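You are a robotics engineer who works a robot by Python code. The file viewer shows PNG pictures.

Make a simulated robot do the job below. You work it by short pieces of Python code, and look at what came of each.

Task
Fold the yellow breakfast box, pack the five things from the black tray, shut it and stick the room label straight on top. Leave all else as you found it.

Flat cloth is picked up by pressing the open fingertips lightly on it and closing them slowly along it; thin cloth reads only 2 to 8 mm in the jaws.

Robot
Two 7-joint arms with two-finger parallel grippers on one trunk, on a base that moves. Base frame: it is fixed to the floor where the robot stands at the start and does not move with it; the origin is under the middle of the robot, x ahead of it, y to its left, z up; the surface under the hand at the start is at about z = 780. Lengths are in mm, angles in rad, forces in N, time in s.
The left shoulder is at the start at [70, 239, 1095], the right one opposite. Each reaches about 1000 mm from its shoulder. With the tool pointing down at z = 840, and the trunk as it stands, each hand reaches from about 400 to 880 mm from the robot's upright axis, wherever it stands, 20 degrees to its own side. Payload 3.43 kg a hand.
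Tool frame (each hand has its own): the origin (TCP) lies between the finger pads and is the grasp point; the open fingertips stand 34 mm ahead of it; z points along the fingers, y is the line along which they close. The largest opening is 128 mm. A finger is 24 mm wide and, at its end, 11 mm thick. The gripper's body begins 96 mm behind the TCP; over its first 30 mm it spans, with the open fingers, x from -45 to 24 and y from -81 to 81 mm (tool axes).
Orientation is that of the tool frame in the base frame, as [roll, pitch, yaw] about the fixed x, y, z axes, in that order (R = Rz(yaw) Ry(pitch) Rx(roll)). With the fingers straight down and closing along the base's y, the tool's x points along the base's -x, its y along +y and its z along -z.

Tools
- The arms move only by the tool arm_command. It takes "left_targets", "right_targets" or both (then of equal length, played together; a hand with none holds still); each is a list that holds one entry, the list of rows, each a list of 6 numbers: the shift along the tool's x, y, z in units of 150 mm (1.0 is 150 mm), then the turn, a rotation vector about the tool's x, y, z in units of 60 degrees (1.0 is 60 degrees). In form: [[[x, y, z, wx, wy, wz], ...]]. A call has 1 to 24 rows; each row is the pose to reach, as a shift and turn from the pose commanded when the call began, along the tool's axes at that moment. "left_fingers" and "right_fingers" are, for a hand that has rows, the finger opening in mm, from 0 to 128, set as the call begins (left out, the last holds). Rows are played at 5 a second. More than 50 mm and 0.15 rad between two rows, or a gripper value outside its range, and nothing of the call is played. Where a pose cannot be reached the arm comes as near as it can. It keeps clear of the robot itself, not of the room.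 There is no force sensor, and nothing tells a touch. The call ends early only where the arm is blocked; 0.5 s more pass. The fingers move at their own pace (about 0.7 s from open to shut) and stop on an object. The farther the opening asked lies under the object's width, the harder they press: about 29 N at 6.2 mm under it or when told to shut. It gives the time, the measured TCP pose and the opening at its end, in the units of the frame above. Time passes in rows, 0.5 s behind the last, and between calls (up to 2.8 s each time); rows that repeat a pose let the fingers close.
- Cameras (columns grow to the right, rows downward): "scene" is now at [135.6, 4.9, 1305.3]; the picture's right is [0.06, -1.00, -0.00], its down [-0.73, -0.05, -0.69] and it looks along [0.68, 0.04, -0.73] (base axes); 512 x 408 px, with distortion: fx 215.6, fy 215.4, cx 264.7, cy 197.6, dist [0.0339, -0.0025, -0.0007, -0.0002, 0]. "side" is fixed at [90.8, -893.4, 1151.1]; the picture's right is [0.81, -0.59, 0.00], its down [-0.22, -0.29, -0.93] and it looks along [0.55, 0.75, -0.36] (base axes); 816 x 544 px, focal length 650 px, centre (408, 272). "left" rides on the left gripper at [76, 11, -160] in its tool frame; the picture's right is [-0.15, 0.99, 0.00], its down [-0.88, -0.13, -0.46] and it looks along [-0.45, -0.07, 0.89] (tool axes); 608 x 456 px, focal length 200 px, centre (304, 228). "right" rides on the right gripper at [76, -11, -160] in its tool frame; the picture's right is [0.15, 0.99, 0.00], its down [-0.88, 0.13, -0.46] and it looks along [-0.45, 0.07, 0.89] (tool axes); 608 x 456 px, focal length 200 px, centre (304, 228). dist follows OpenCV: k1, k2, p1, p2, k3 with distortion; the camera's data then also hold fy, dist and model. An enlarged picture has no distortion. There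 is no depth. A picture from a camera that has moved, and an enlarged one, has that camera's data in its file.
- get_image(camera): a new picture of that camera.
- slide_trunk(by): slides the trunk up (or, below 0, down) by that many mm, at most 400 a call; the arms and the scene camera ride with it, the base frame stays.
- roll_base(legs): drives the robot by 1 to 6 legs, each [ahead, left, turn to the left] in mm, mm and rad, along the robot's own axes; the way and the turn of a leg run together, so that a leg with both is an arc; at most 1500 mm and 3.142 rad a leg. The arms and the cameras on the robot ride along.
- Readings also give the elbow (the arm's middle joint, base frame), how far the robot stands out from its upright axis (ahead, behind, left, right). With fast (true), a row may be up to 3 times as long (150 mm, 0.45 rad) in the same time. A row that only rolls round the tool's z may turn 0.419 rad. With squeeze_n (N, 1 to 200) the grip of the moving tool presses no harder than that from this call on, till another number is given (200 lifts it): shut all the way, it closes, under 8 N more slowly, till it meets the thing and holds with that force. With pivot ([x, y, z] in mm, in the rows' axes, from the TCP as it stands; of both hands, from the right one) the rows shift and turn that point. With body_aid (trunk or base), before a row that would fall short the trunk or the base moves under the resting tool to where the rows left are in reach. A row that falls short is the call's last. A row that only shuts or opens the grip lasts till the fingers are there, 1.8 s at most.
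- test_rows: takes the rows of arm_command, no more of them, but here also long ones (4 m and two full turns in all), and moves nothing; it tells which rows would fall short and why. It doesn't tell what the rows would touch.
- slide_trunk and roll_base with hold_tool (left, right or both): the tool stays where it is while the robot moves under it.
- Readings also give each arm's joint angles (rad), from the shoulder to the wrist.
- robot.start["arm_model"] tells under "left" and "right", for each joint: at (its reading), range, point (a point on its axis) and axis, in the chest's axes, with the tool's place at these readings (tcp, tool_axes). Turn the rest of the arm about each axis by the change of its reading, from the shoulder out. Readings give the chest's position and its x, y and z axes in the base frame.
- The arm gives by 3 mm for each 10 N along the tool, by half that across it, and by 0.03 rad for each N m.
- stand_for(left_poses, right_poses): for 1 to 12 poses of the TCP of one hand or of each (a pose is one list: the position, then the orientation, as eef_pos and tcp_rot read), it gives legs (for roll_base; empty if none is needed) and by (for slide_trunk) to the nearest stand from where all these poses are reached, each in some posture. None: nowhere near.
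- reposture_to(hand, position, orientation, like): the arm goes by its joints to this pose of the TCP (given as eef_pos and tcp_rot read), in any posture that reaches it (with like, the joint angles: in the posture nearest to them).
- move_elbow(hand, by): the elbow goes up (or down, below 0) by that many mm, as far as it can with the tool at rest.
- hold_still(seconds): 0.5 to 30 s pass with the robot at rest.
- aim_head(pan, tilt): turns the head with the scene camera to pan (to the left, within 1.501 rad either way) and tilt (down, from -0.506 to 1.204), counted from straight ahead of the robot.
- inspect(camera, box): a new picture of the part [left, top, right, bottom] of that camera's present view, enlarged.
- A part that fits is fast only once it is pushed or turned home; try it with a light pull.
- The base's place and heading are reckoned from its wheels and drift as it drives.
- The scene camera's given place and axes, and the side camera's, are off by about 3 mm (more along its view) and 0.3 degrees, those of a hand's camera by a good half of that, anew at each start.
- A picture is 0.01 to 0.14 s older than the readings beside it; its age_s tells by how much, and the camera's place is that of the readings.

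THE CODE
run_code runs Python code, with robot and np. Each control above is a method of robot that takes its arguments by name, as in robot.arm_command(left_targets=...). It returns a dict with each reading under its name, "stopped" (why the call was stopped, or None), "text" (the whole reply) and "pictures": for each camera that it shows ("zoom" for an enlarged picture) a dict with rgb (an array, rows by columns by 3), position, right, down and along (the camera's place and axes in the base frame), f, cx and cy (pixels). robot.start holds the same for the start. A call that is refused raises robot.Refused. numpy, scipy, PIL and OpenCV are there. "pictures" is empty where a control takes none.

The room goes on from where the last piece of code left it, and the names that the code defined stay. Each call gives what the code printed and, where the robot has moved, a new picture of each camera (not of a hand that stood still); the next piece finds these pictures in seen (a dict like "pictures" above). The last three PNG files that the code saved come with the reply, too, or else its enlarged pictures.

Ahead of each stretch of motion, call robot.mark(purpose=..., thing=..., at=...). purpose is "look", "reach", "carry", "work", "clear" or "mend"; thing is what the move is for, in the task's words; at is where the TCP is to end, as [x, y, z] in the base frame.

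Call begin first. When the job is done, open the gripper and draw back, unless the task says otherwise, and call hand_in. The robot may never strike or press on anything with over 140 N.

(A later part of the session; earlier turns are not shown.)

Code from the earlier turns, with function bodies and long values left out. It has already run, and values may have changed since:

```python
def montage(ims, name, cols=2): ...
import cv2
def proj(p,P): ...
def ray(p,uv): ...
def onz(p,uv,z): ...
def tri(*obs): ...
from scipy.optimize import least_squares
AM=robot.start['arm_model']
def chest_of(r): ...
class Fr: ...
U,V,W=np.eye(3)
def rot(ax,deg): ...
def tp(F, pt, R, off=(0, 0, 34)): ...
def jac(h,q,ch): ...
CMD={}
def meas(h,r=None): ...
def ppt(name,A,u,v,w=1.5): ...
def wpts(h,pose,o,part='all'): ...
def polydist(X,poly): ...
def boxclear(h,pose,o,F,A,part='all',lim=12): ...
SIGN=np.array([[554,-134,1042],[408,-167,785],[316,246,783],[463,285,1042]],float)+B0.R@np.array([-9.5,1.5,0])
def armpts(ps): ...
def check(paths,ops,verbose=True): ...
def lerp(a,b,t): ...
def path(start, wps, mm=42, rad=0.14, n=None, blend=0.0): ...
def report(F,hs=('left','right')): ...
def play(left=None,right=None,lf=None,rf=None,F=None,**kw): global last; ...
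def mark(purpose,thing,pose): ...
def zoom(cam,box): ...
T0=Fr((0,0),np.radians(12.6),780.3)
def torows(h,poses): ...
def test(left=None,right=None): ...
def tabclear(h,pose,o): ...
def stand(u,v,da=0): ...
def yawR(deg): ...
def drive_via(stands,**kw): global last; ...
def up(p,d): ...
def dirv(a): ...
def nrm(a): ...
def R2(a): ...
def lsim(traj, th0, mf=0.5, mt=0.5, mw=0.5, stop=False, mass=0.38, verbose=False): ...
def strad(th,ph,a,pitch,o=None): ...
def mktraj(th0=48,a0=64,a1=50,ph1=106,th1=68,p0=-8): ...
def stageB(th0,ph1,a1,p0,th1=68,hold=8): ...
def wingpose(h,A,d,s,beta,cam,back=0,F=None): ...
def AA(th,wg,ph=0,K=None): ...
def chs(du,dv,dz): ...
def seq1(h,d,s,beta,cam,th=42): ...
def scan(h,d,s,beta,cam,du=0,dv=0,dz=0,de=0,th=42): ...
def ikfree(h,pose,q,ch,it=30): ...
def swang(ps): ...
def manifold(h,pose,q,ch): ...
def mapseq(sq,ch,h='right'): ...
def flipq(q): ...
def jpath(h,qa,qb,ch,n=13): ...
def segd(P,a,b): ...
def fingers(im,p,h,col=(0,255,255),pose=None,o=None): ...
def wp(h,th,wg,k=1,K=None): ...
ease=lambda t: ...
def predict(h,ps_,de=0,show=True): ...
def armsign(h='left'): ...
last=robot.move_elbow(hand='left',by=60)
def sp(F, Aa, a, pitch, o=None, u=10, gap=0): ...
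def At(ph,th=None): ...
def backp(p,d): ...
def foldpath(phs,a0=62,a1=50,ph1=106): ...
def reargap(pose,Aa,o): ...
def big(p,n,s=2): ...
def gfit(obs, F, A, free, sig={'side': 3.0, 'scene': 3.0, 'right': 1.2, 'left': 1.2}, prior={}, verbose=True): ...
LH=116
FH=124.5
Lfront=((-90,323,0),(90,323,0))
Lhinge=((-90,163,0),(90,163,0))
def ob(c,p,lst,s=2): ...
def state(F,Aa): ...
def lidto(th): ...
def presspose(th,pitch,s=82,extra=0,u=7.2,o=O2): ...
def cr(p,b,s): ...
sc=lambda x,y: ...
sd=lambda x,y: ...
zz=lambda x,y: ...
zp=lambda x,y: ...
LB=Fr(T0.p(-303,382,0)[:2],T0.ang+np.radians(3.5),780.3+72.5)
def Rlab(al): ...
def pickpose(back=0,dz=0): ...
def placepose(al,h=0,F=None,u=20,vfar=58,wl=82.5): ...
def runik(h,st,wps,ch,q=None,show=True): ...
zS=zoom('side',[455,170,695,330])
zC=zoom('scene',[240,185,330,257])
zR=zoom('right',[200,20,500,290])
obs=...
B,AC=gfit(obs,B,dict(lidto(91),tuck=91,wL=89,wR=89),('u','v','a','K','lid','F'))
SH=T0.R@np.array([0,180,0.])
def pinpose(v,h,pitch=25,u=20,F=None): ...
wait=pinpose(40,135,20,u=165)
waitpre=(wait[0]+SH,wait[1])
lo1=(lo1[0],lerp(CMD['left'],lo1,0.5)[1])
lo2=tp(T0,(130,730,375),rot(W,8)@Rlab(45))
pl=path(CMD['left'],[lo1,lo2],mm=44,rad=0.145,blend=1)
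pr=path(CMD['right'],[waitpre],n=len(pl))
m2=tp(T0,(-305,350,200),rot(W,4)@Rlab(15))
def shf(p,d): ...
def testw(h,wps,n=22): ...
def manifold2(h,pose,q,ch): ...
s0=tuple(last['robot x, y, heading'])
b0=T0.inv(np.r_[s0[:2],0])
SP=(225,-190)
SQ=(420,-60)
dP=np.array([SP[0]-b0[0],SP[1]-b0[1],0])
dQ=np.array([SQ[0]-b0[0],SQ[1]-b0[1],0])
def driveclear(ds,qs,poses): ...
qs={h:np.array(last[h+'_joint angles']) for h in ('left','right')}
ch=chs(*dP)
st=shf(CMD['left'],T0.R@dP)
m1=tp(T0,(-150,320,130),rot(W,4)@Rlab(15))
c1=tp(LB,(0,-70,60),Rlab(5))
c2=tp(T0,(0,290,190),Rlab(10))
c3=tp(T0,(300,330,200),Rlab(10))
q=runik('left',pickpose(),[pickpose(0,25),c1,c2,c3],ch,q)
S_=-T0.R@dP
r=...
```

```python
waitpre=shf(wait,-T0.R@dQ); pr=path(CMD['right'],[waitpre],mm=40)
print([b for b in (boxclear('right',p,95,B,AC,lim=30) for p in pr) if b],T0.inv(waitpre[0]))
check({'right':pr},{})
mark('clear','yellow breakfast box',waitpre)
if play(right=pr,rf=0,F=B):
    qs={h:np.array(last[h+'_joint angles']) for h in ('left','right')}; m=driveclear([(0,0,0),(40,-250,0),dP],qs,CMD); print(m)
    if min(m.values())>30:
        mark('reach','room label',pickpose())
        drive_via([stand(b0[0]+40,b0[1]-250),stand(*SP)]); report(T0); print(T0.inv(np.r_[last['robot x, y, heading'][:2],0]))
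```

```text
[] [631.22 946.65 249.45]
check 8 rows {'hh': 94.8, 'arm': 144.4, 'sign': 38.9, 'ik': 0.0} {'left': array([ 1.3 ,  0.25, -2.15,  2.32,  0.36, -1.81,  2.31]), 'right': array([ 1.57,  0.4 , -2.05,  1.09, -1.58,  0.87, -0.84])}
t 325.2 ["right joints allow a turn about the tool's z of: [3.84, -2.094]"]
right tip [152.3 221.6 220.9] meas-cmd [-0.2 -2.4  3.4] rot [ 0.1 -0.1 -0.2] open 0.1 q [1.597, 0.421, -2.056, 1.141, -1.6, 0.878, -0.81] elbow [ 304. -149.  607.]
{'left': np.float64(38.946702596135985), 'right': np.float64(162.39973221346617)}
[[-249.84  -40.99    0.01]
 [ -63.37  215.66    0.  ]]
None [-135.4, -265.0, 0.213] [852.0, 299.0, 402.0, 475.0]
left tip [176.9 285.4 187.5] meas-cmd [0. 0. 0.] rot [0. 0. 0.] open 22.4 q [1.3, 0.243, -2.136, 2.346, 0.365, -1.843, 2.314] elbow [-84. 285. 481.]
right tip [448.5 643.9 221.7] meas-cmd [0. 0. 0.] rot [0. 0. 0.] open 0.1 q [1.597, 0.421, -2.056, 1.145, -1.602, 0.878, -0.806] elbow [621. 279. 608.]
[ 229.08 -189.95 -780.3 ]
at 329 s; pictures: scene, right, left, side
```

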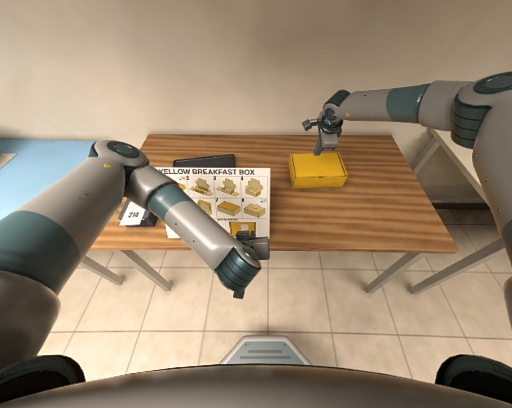

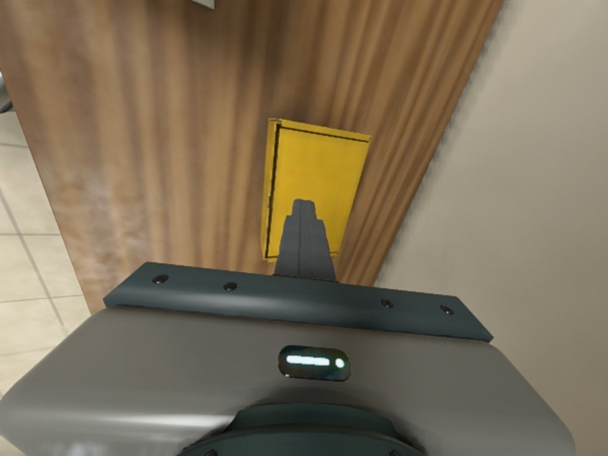

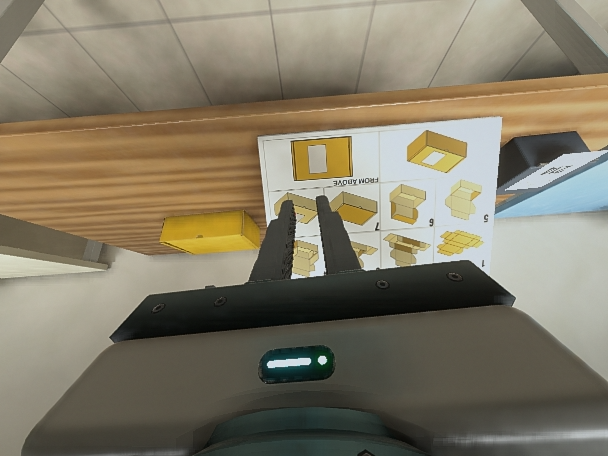

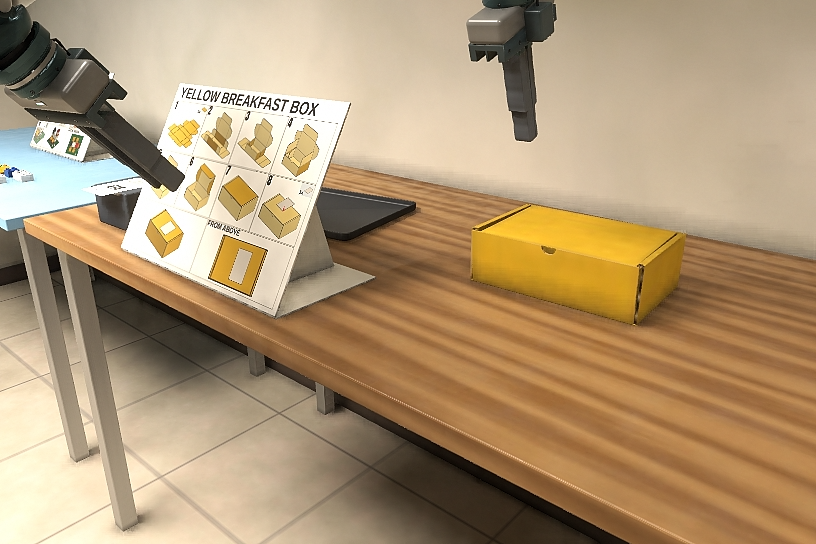

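```python
zA=zoom('scene',[95,180,180,248]); zB=zoom('left',[485,115,608,207]); zD=zoom('side',[60,150,196,241])
big(zA,'fa'); big(zB,'fb'); big(zD,'fc')
```

```text
at 329 s; pictures: fa.png, fb.png, fc.png
```

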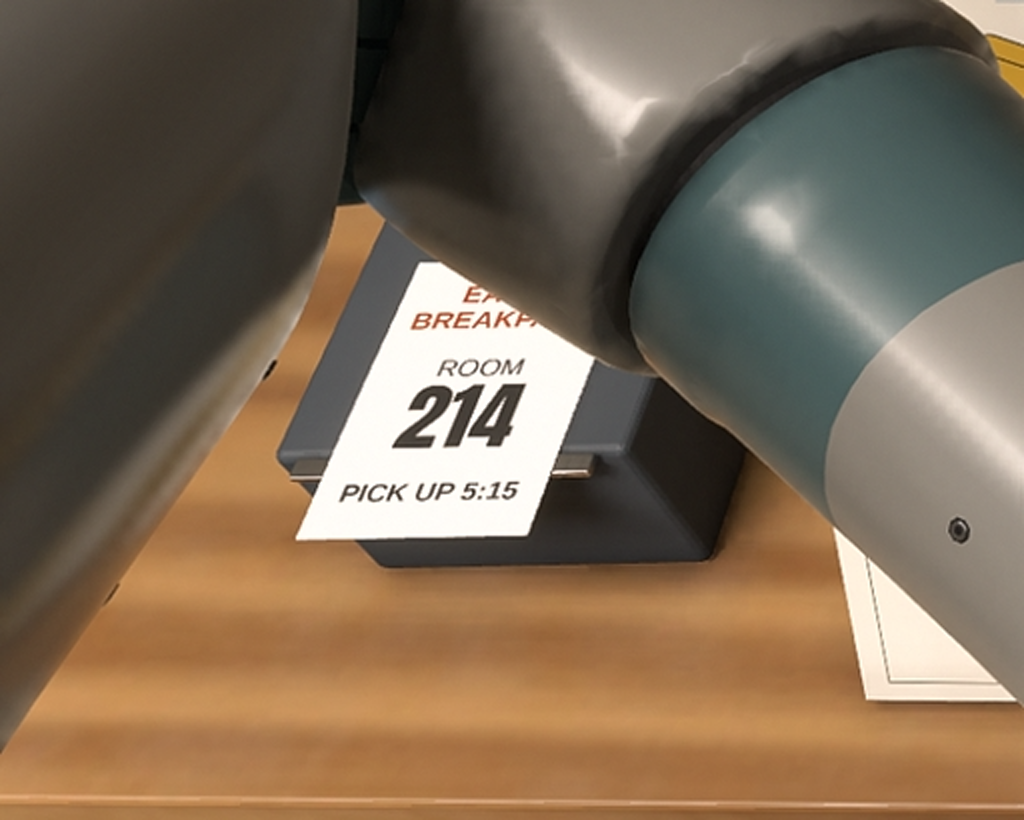

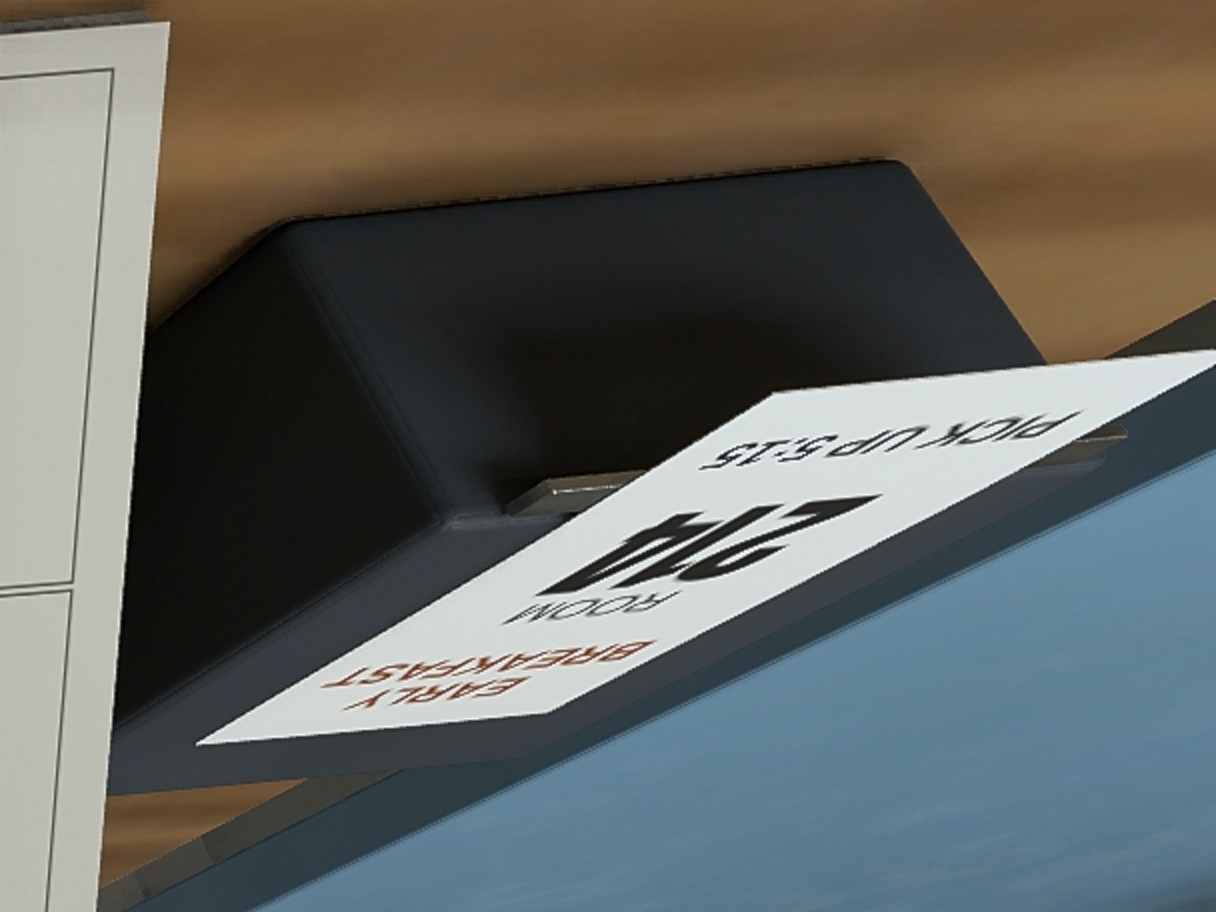

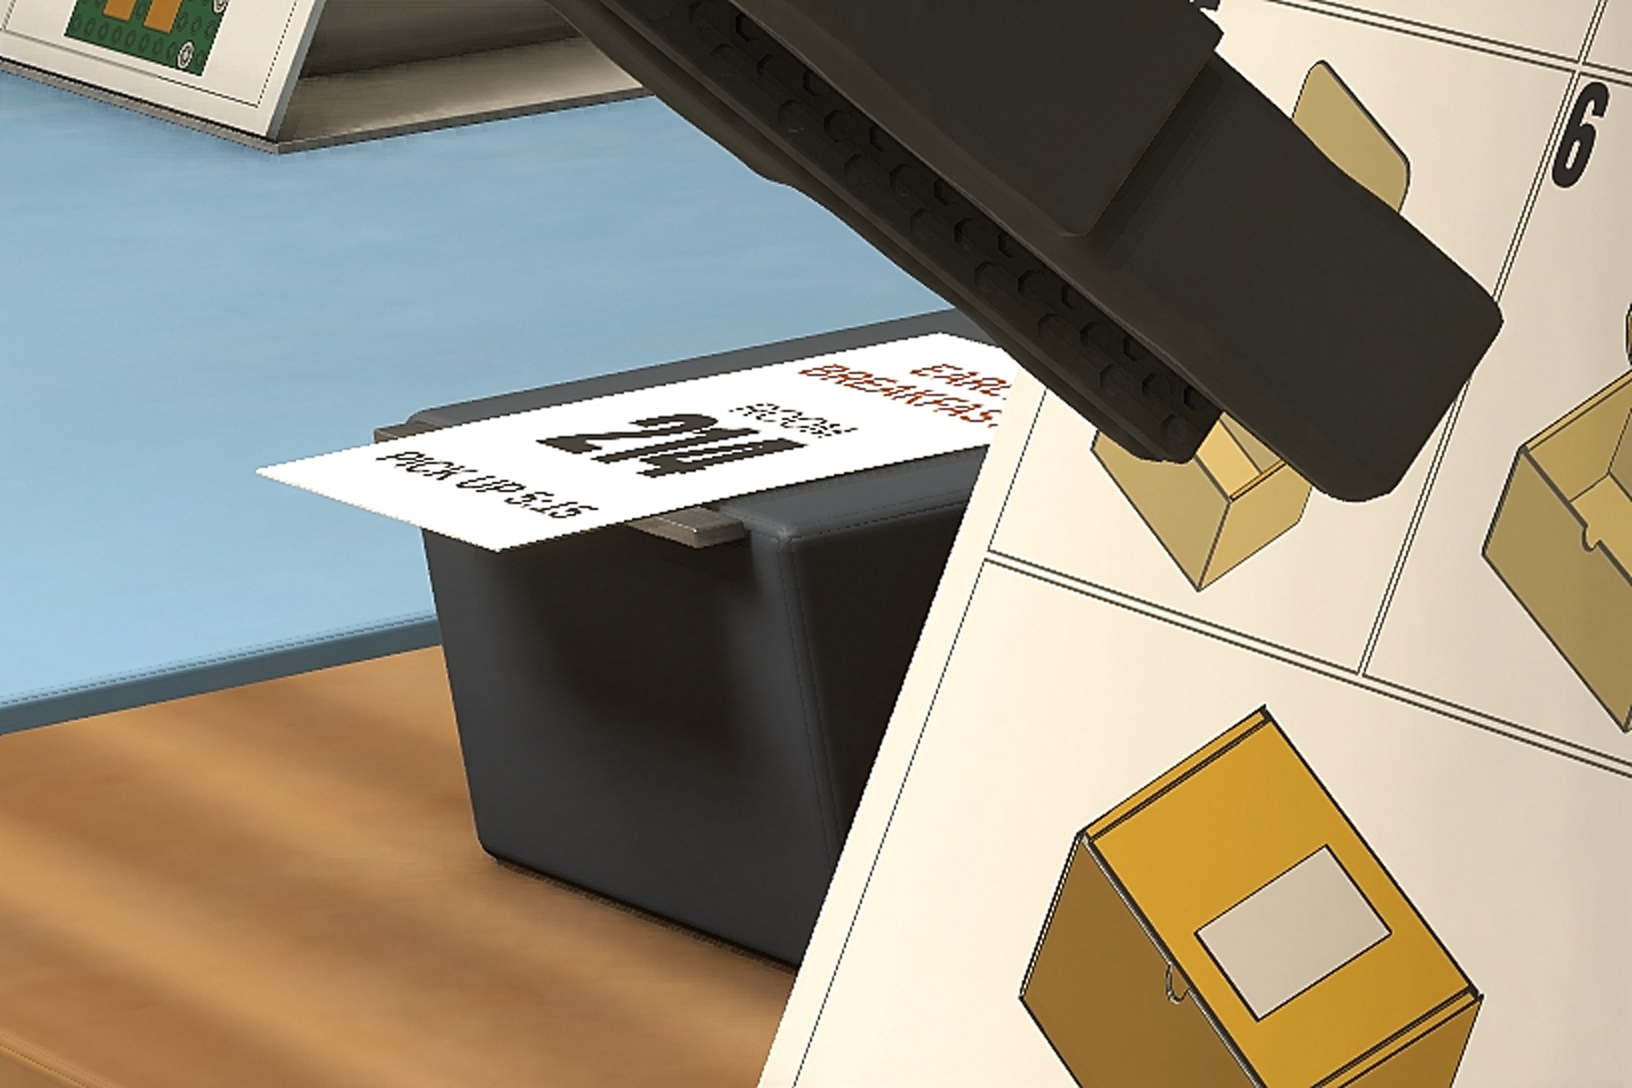

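```python
h2=lambda p,x,y:(p,(x/2,y/2))
P_={'FR':[h2(zA,528,536),h2(zB,772,393)],'BL':[h2(zA,419,263),h2(zB,551,712)],'lipFR':[h2(zA,589,470),h2(zB,552,491)]}
for k,o in P_.items(): X,e=tri(*o); print(k,T0.inv(X).round(1),e)
for w in (71.5,):
    print('scene',[T0.inv(onz(zA,(x/2,y/2),780.3+w)).round(1).tolist() for x,y in ((295,540),(528,536),(419,263),(589,470),(290,476))])
    print('left',[T0.inv(onz(zB,(x/2,y/2),780.3+w)).round(1).tolist() for x,y in ((772,393),(196,744),(551,712),(552,491))])
    print('side',[T0.inv(onz(zD,(x/2,y/2),780.3+w)).round(1).tolist() for x,y in ((255,471),(497,550),(940,333),(697,528))])
```

```text
FR [-261.9  392.8   76.7] [1.6, 1.6]
BL [-338.9  504.3   78.4] [1.5, 1.5]
lipFR [-250.8  418.1   76.5] [1.1, 1.1]
scene [[-342.4, 393.2, 71.5], [-265.9, 394.5, 71.5], [-344.9, 508.0, 71.5], [-254.5, 420.2, 71.5], [-354.3, 418.2, 71.5]]
left [[-273.0, 402.2, 71.5], [-276.6, 520.1, 71.5], [-356.4, 520.0, 71.5], [-261.1, 427.1, 71.5]]
side [[-349.0, 384.5, 71.5], [-272.8, 387.1, 71.5], [-357.4, 501.7, 71.5], [-262.8, 413.1, 71.5]]
at 329 s; pictures: none, as the robot has not moved
```

```python
LB=Fr(T0.p(-301,392,0)[:2],T0.ang+np.radians(2.3),780.3+73.5)
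m1=tp(T0,(-130,300,150),rot(W,3)@Rlab(15)); pre=pickpose(75,22)
pl=path(CMD['left'],[m1,pre],mm=42,rad=0.14,blend=1.5)
w=check({'left':pl},{'left':34}); ok=test(pl)
print([round(polydist(wpts('left',p,34),SIGN).min()) for p in pl]); print([round(tabclear('left',p,34)) if False else int((T0.inv(wpts('left',p,34))[:,2][T0.inv(wpts('left',p,34))[:,1]>300]).min(initial=999)) for p in pl])
if ok and w['sign']>45:
    mark('reach','room label',pickpose())
    play(pl,lf=34,F=LB)
    zA=zoom('scene',[85,175,185,255]); zB=zoom('left',[200,110,400,260]); zD=zoom('side',[20,140,190,253])
    big(zA,'fa'); big(zB,'fb'); big(zD,'fc')
```

```text
check 17 rows {'hh': 340.0, 'arm': 321.3, 'sign': 88.2, 'ik': 0.0} {'left': array([ 0.89,  0.96, -2.47,  1.46, -1.06, -1.64,  1.3 ]), 'right': array([ 1.59,  0.41, -2.05,  1.11, -1.59,  0.88, -0.83])}
every row is in reach
[151, 149, 146, 144, 141, 138, 135, 133, 130, 127, 123, 117, 108, 97, 88, 96, 118]
[999, 999, 193, 189, 187, 183, 179, 176, 173, 169, 168, 163, 112, 103, 91, 79, 67]
t 333.6 ["left joints allow a turn about the tool's z of: [4.189, -1.745]"]
left tip [ -0.8 -56.   22.9] meas-cmd [-0.8 -1.   0.9] rot [ 0.  -0.3 -0. ] open 34.3 q [0.712, 1.058, -2.15, 1.475, -1.211, -1.496, 1.237] elbow [ -83. -365.  351.]
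at 334 s; pictures: scene, left, side, fa.png, fb.png, fc.png
```

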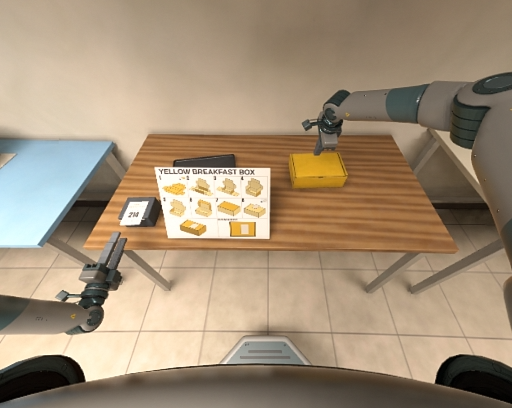

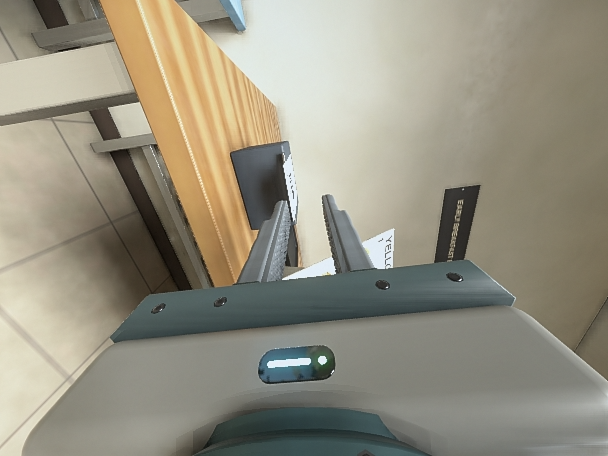

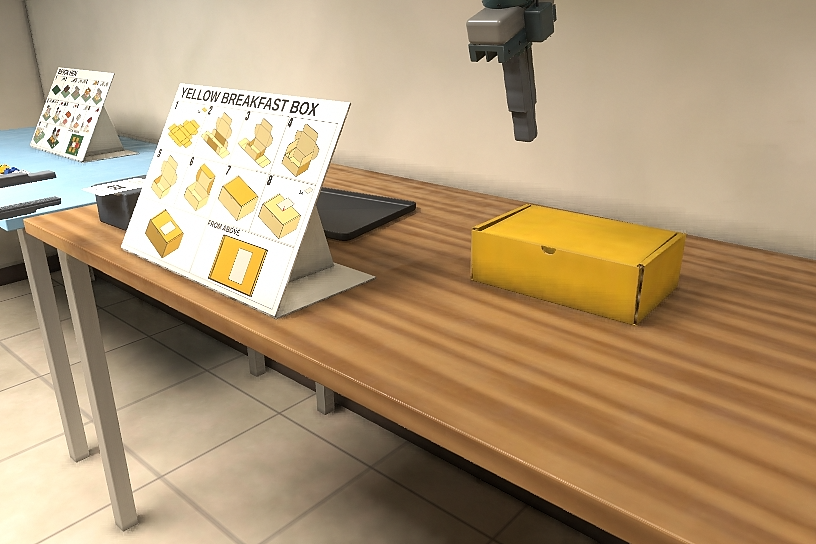

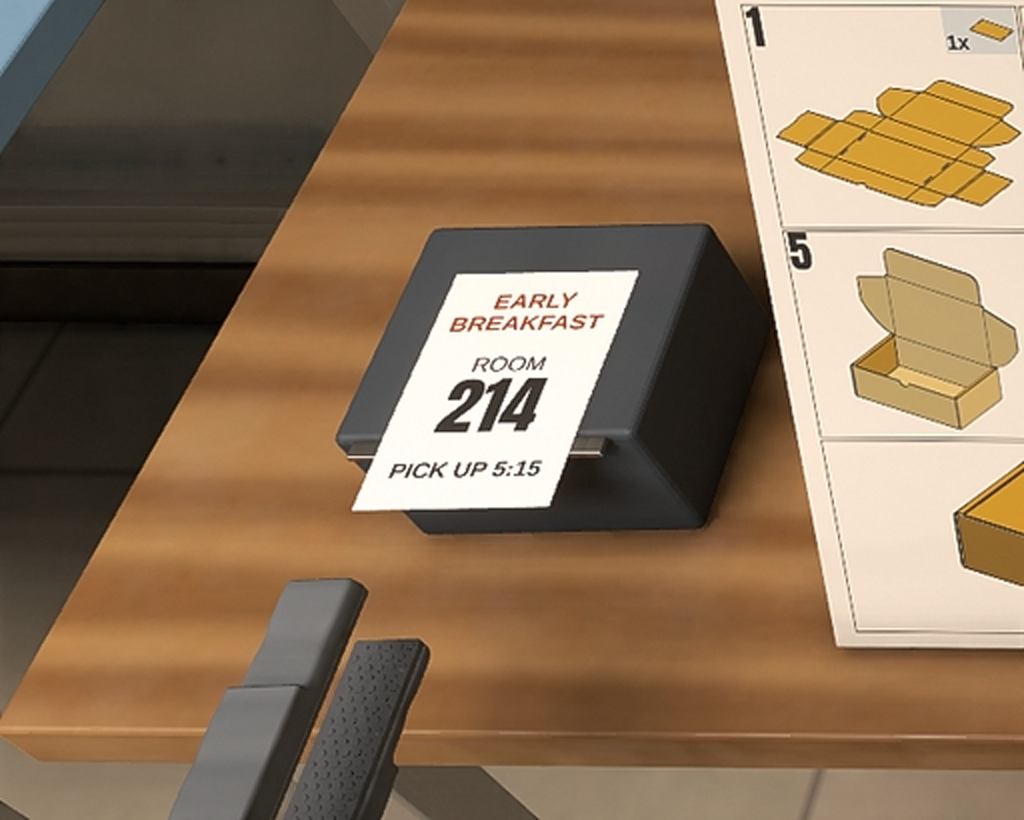

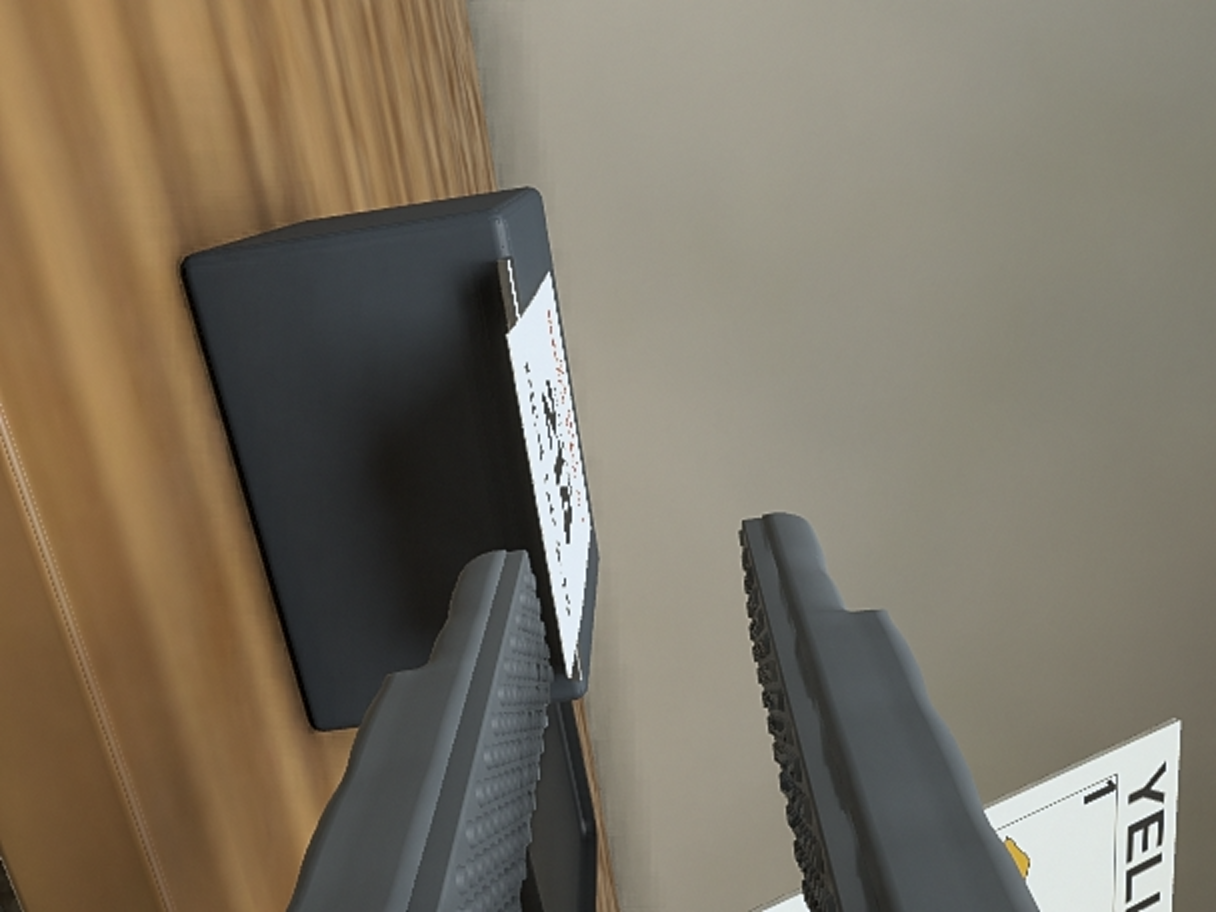

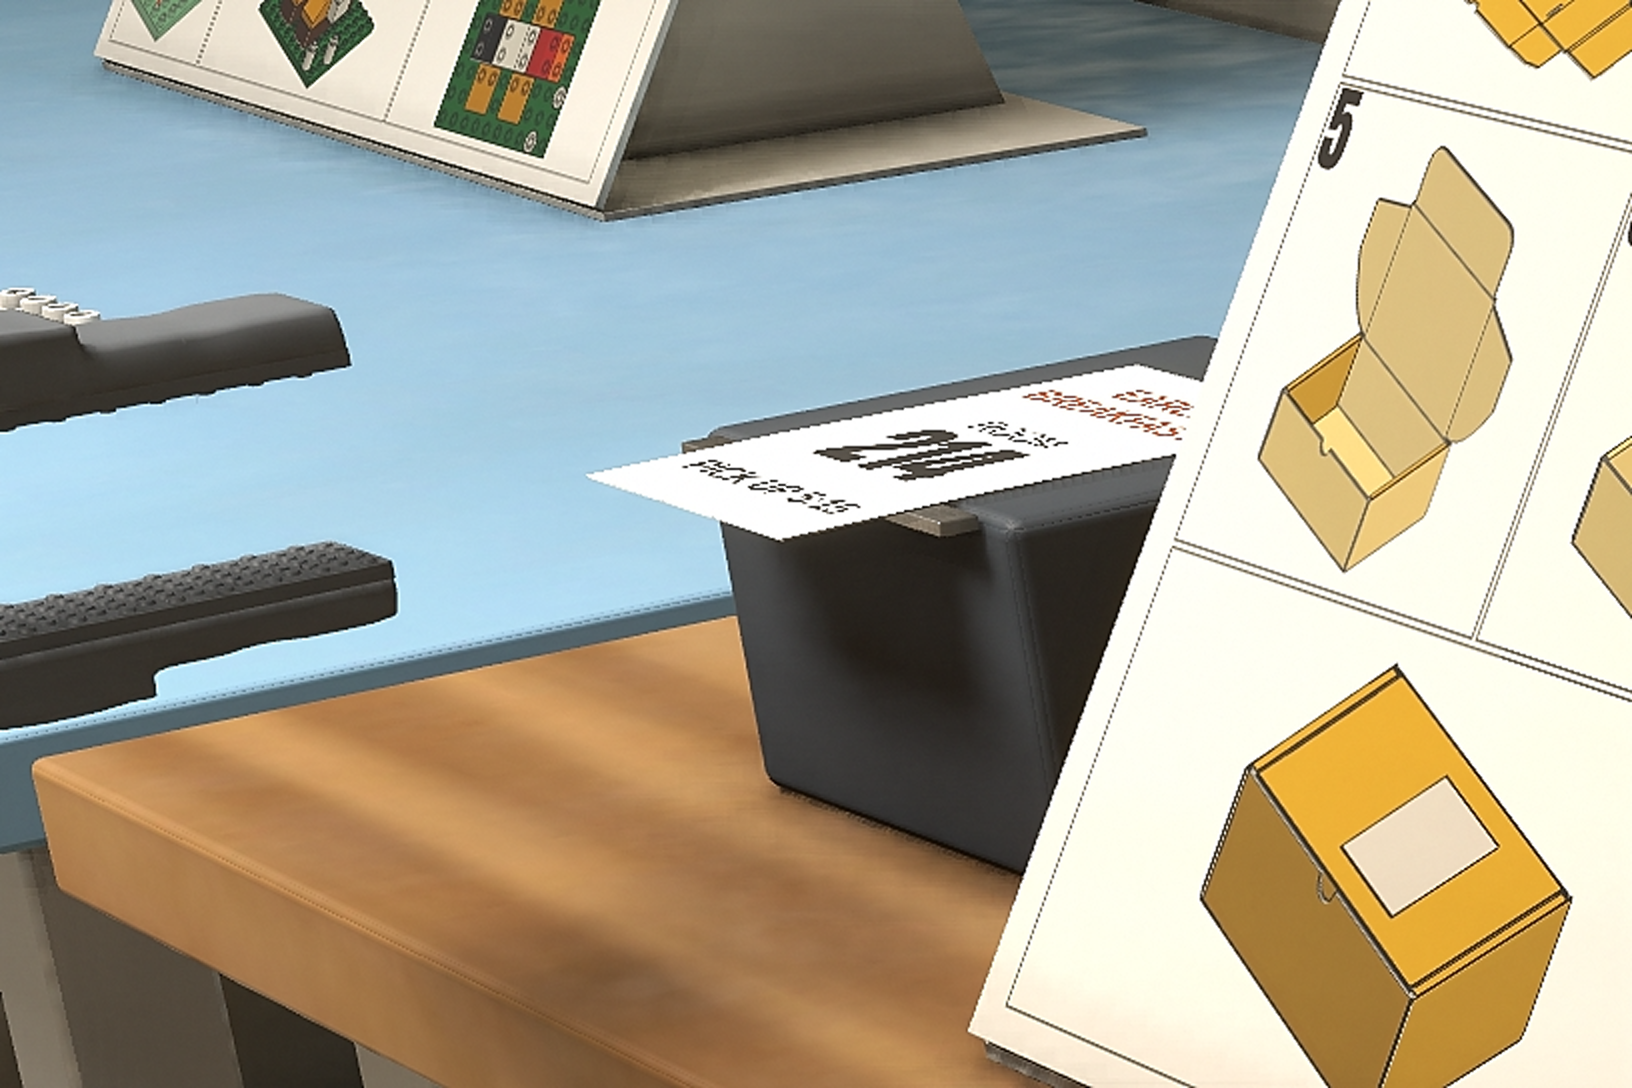

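```python
def labfit(obs,fobs,F,hand='left',free=('u','v','z','a','p','L','Wd'),sig={'side':6.,'scene':3.,'right':1.2,'left':0.8},L0=116,W0=76):
    cams=sorted({o[0] for o in obs}); n=len(free)
    def make(x):
        d=dict(zip(free,x)); R=F.R@rot(W,d.get('a',0))@rot(U,d.get('p',0))@rot(V,d.get('r',0)); O=F.p(d.get('u',0),d.get('v',0),d.get('z',0))
        return O,R,L0+d.get('L',0),W0+d.get('Wd',0)
    def res(x):
        O,R,L,Wd=make(x[:n]); out=[]
        items=[(c,p,O+R@[l[0]*Wd/2,l[1]*L,0],q) for c,p,l,q in obs]+list(fobs)
        for c,p,X,q in items:
            o,dr=ray(p,np.array(q)/2); X=X-o-x[n+3*cams.index(c):][:3]; e=X-dr*(X@dr); out+=[e@p['right']/0.5,e@p['down']/0.5]
        return np.r_[out,x[:n]/30,[x[n+3*i+j]/sig[c] for i,c in enumerate(cams) for j in range(3)]]
    s=least_squares(res,np.zeros(n+3*len(cams)),loss='soft_l1',f_scale=2); r=res(s.x)[:-len(s.x)]*0.5
    print({k:round(float(v),1) for k,v in zip(free,s.x)},'rms',r.std().round(2),'max',np.abs(r).max().round(1),{c:(F.R.T@s.x[n+3*i:][:3]).round(1).tolist() for i,c in enumerate(cams)})
    return make(s.x[:n]),{c:s.x[n+3*i:][:3] for i,c in enumerate(cams)}
P,R=meas('left'); o=last['left_opening']
fo=[('scene',zA,P+R@[11,-o/2,34],(356,642)),('scene',zA,P+R@[-11,-o/2,34],(420,639)),('side',zD,P+R@[11,-o/2,34],(335,541)),('side',zD,P+R@[-11,-o/2,34],(392,561))]
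lo=[('scene',zA,(-1,0),(352,511)),('scene',zA,(1,0),(550,507)),('scene',zA,(1,1),(639,270)),('scene',zA,(-1,1),(456,274)),
('left',zB,(-1,0),(507,335)),('left',zB,(1,0),(570,677)),('left',zB,(-1,1),(549,272)),('side',zD,(-1,0),(586,477)),('side',zD,(1,0),(779,540)),('side',zD,(-1,1),(1137,364))]
(Ol,Rl,Ll,Wl),offs=labfit(lo,fo,LB)
LB2=Fr(Ol[:2],np.arctan2(Rl[1,1],Rl[0,1]),Ol[2]); print(np.degrees(LB2.ang-T0.ang),T0.inv(Ol),LB2.R.round(3),Rl.round(3))
for c,p,q in (('scene',zA,(347,455)),('scene',zA,(603,451)),('side',zD,(939,520))):
    o_,d_=ray(p,np.array(q)/2); o_=o_+offs[c]; X=o_+d_*(Ol[2]-0.5-o_[2])/d_[2]; print('lip',LB2.inv(X).round(1))
```

```text
{'u': 0.5, 'v': 2.4, 'z': 2.0, 'a': -1.0, 'p': 0.7, 'L': -1.8, 'Wd': 0.2} rms 0.23 max 0.8 {'left': [0.3, 0.0, 1.3], 'scene': [0.2, 3.2, -0.1], 'side': [6.0, 10.5, 3.1]}
1.2665185049184877 [-300.64  394.39   75.52] [[ 0.24  0.97  0.  ]
 [-0.97  0.24  0.  ]
 [ 0.    0.    1.  ]] [[ 0.24  0.97 -0.01]
 [-0.97  0.24 -0.  ]
 [ 0.    0.01  1.  ]]
lip [-50.1  26.3  -0.5]
lip [50.1 25.6 -0.5]
lip [44.2 28.  -0.5]
at 334 s; pictures: none, as the robot has not moved
```

```python
LB=LB2; LB.O[2]-=0.5; DG=19
pl=path(CMD['left'],[(pickpose(30,1),20),(pickpose(),10)],blend=0.5)
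play(pl,F=LB)
zA=zoom('scene',[85,175,185,255]); zB=zoom('left',[230,130,380,242]); zD=zoom('side',[50,150,186,241])
def labov(p,O,R,L=114.2,Wd=76,off=np.zeros(3),im=None,col=(255,0,255)):
    im=p['rgb'].copy() if im is None else im
    Q=np.array([O+R@[a*Wd/2,b*L,0] for a,b in ((-1,0),(1,0),(1,1),(-1,1))])-off
    cv2.polylines(im,[((proj(p,Q)-0.5)*16).astype(np.int32)],True,col,1,cv2.LINE_AA,4); return im
big(zB,'fb'); montage([zA['rgb'],zD['rgb']],'/tmp/fa.png')
P,R=meas('left'); print([ (proj(zB,P+R@[x,0,z])*2).round() for x,z in ((38,15),(-38,15),(38,129))])
```

```text
t 335.3 ["left joints allow a turn about the tool's z of: [4.363, -1.571]"]
left tip [ 2.8 18.5 -0.2] meas-cmd [ 2.8 -0.5 -0.2] rot [ 0.   0.2 -0. ] open 34.3 q [0.754, 0.942, -2.124, 1.257, -1.176, -1.372, 1.33] elbow [ -47. -336.  328.]
[array([568., 377.]), array([660., 968.]), array([580., 226.])]
at 335 s; pictures: scene, left, side, fb.png, fa.png
```

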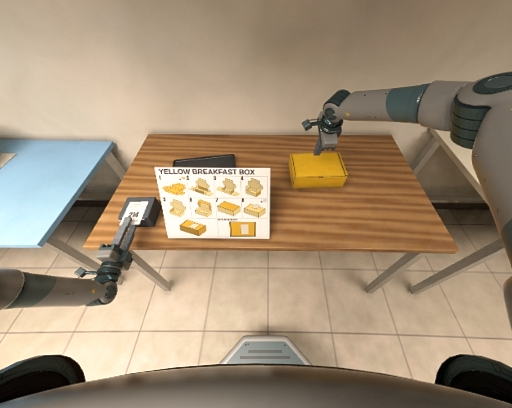

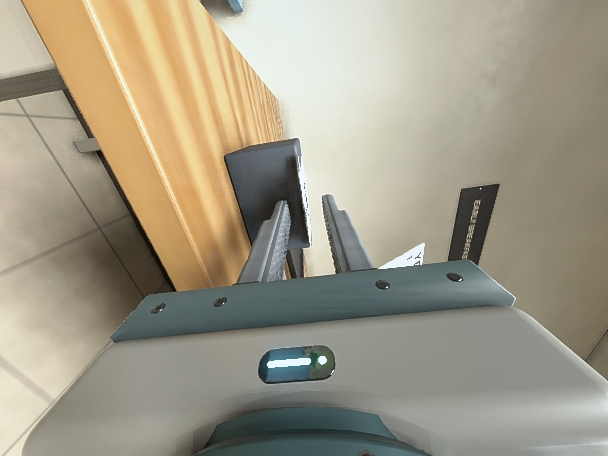

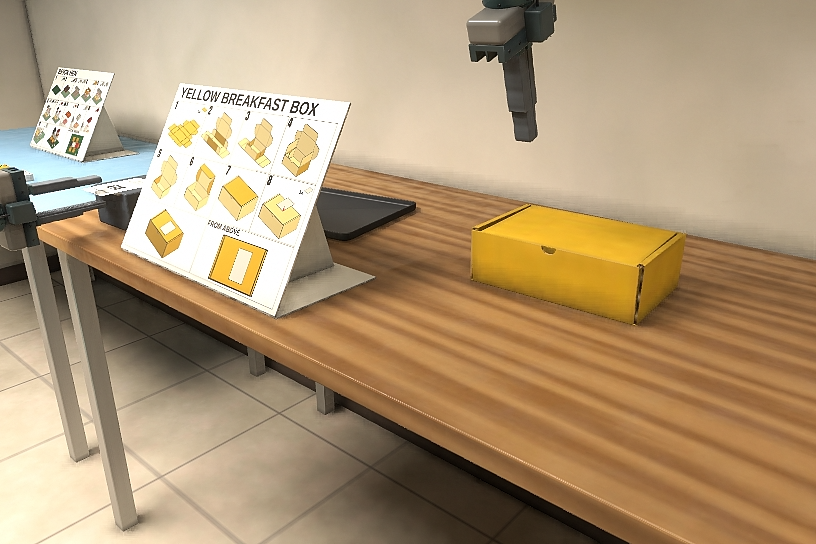

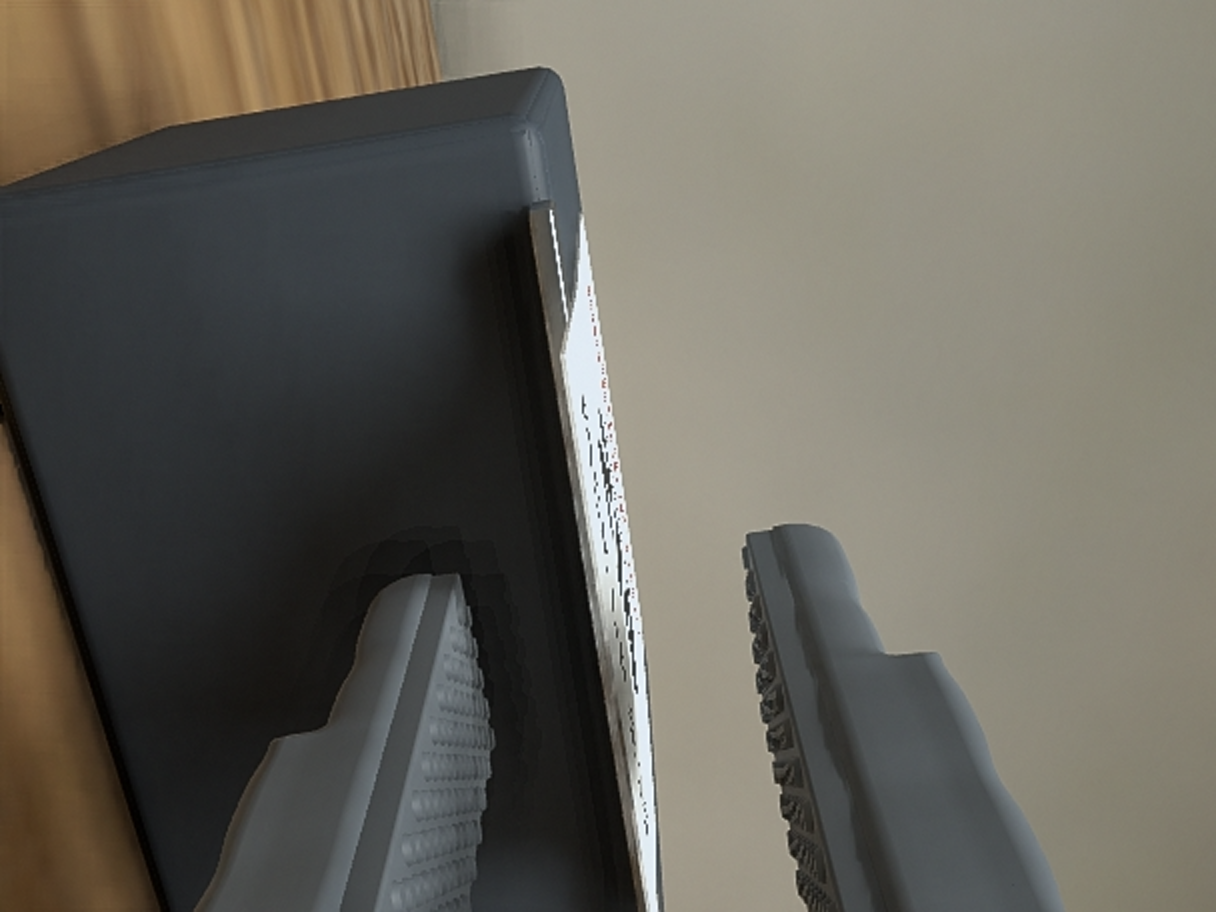

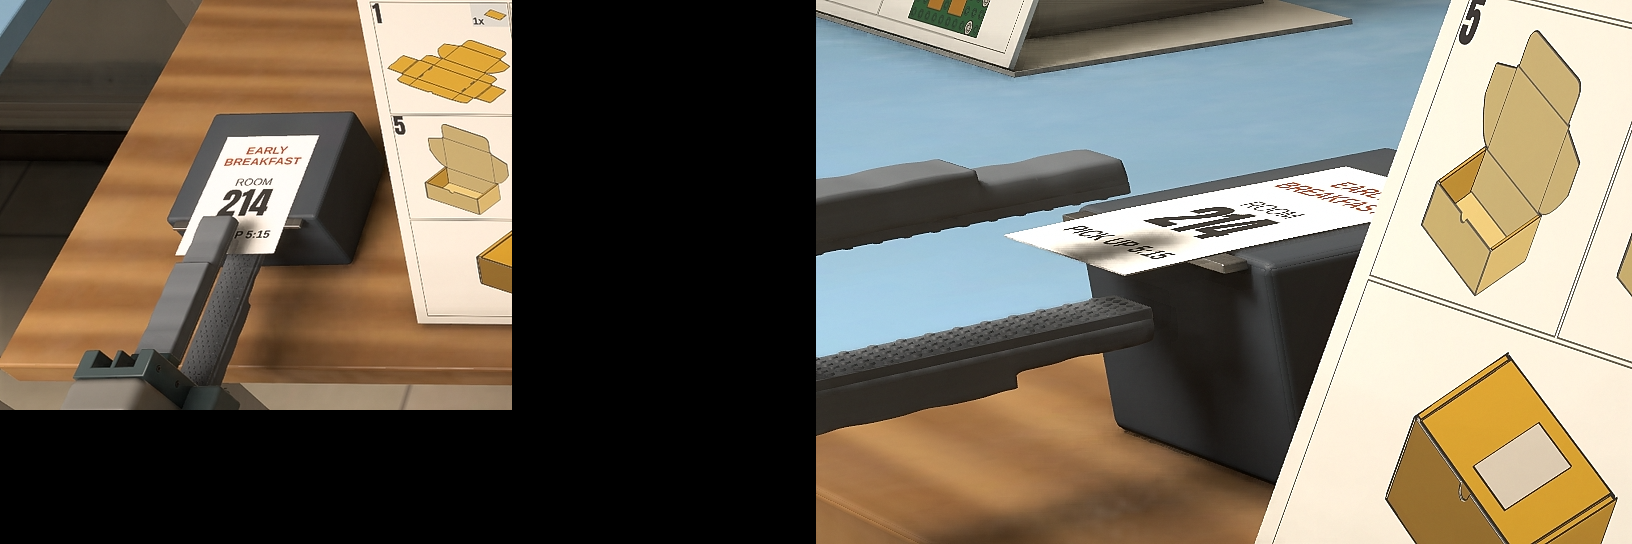

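```python
play([CMD['left']],lf=0,F=LB)
gL=meas('left'); zB0=zoom('left',[230,130,380,242]); zD0=zoom('side',[50,150,186,241]); zA0=zoom('scene',[85,175,185,255])
mark('carry','room label',placepose(9))
play(path(CMD['left'],[(pickpose(5,6),3),(pickpose(22,28),10)],blend=0.5),F=LB)
zA=zoom('scene',[85,175,185,255]); zB=zoom('left',[230,130,380,242]); zD=zoom('side',[50,140,186,231])
montage([zB0['rgb'],zB['rgb']],'/tmp/fb.png'); montage([zD0['rgb'],zD['rgb']],'/tmp/fa.png'); montage([zA0['rgb'],zA['rgb']],'/tmp/fc.png')
```

```text
t 336.1 ["left joints allow a turn about the tool's z of: [4.363, -1.571]"]
left tip [ 2.9 18.7  0.2] meas-cmd [ 2.8 -0.3  0.3] rot [-0.1  0.2 -0. ] open 0.4 q [0.756, 0.944, -2.122, 1.26, -1.175, -1.37, 1.33] elbow [ -49. -335.  325.]
t 337.8 ["left joints allow a turn about the tool's z of: [4.363, -1.745]"]
left tip [-0.1 -2.6 28.2] meas-cmd [-0.1  0.4  0.3] rot [-0.1  0.2 -0. ] open 0.5 q [0.777, 1.031, -2.122, 1.407, -1.201, -1.384, 1.262] elbow [ -69. -350.  351.]
at 338 s; pictures: scene, left, side, fb.png, fa.png, fc.png
```

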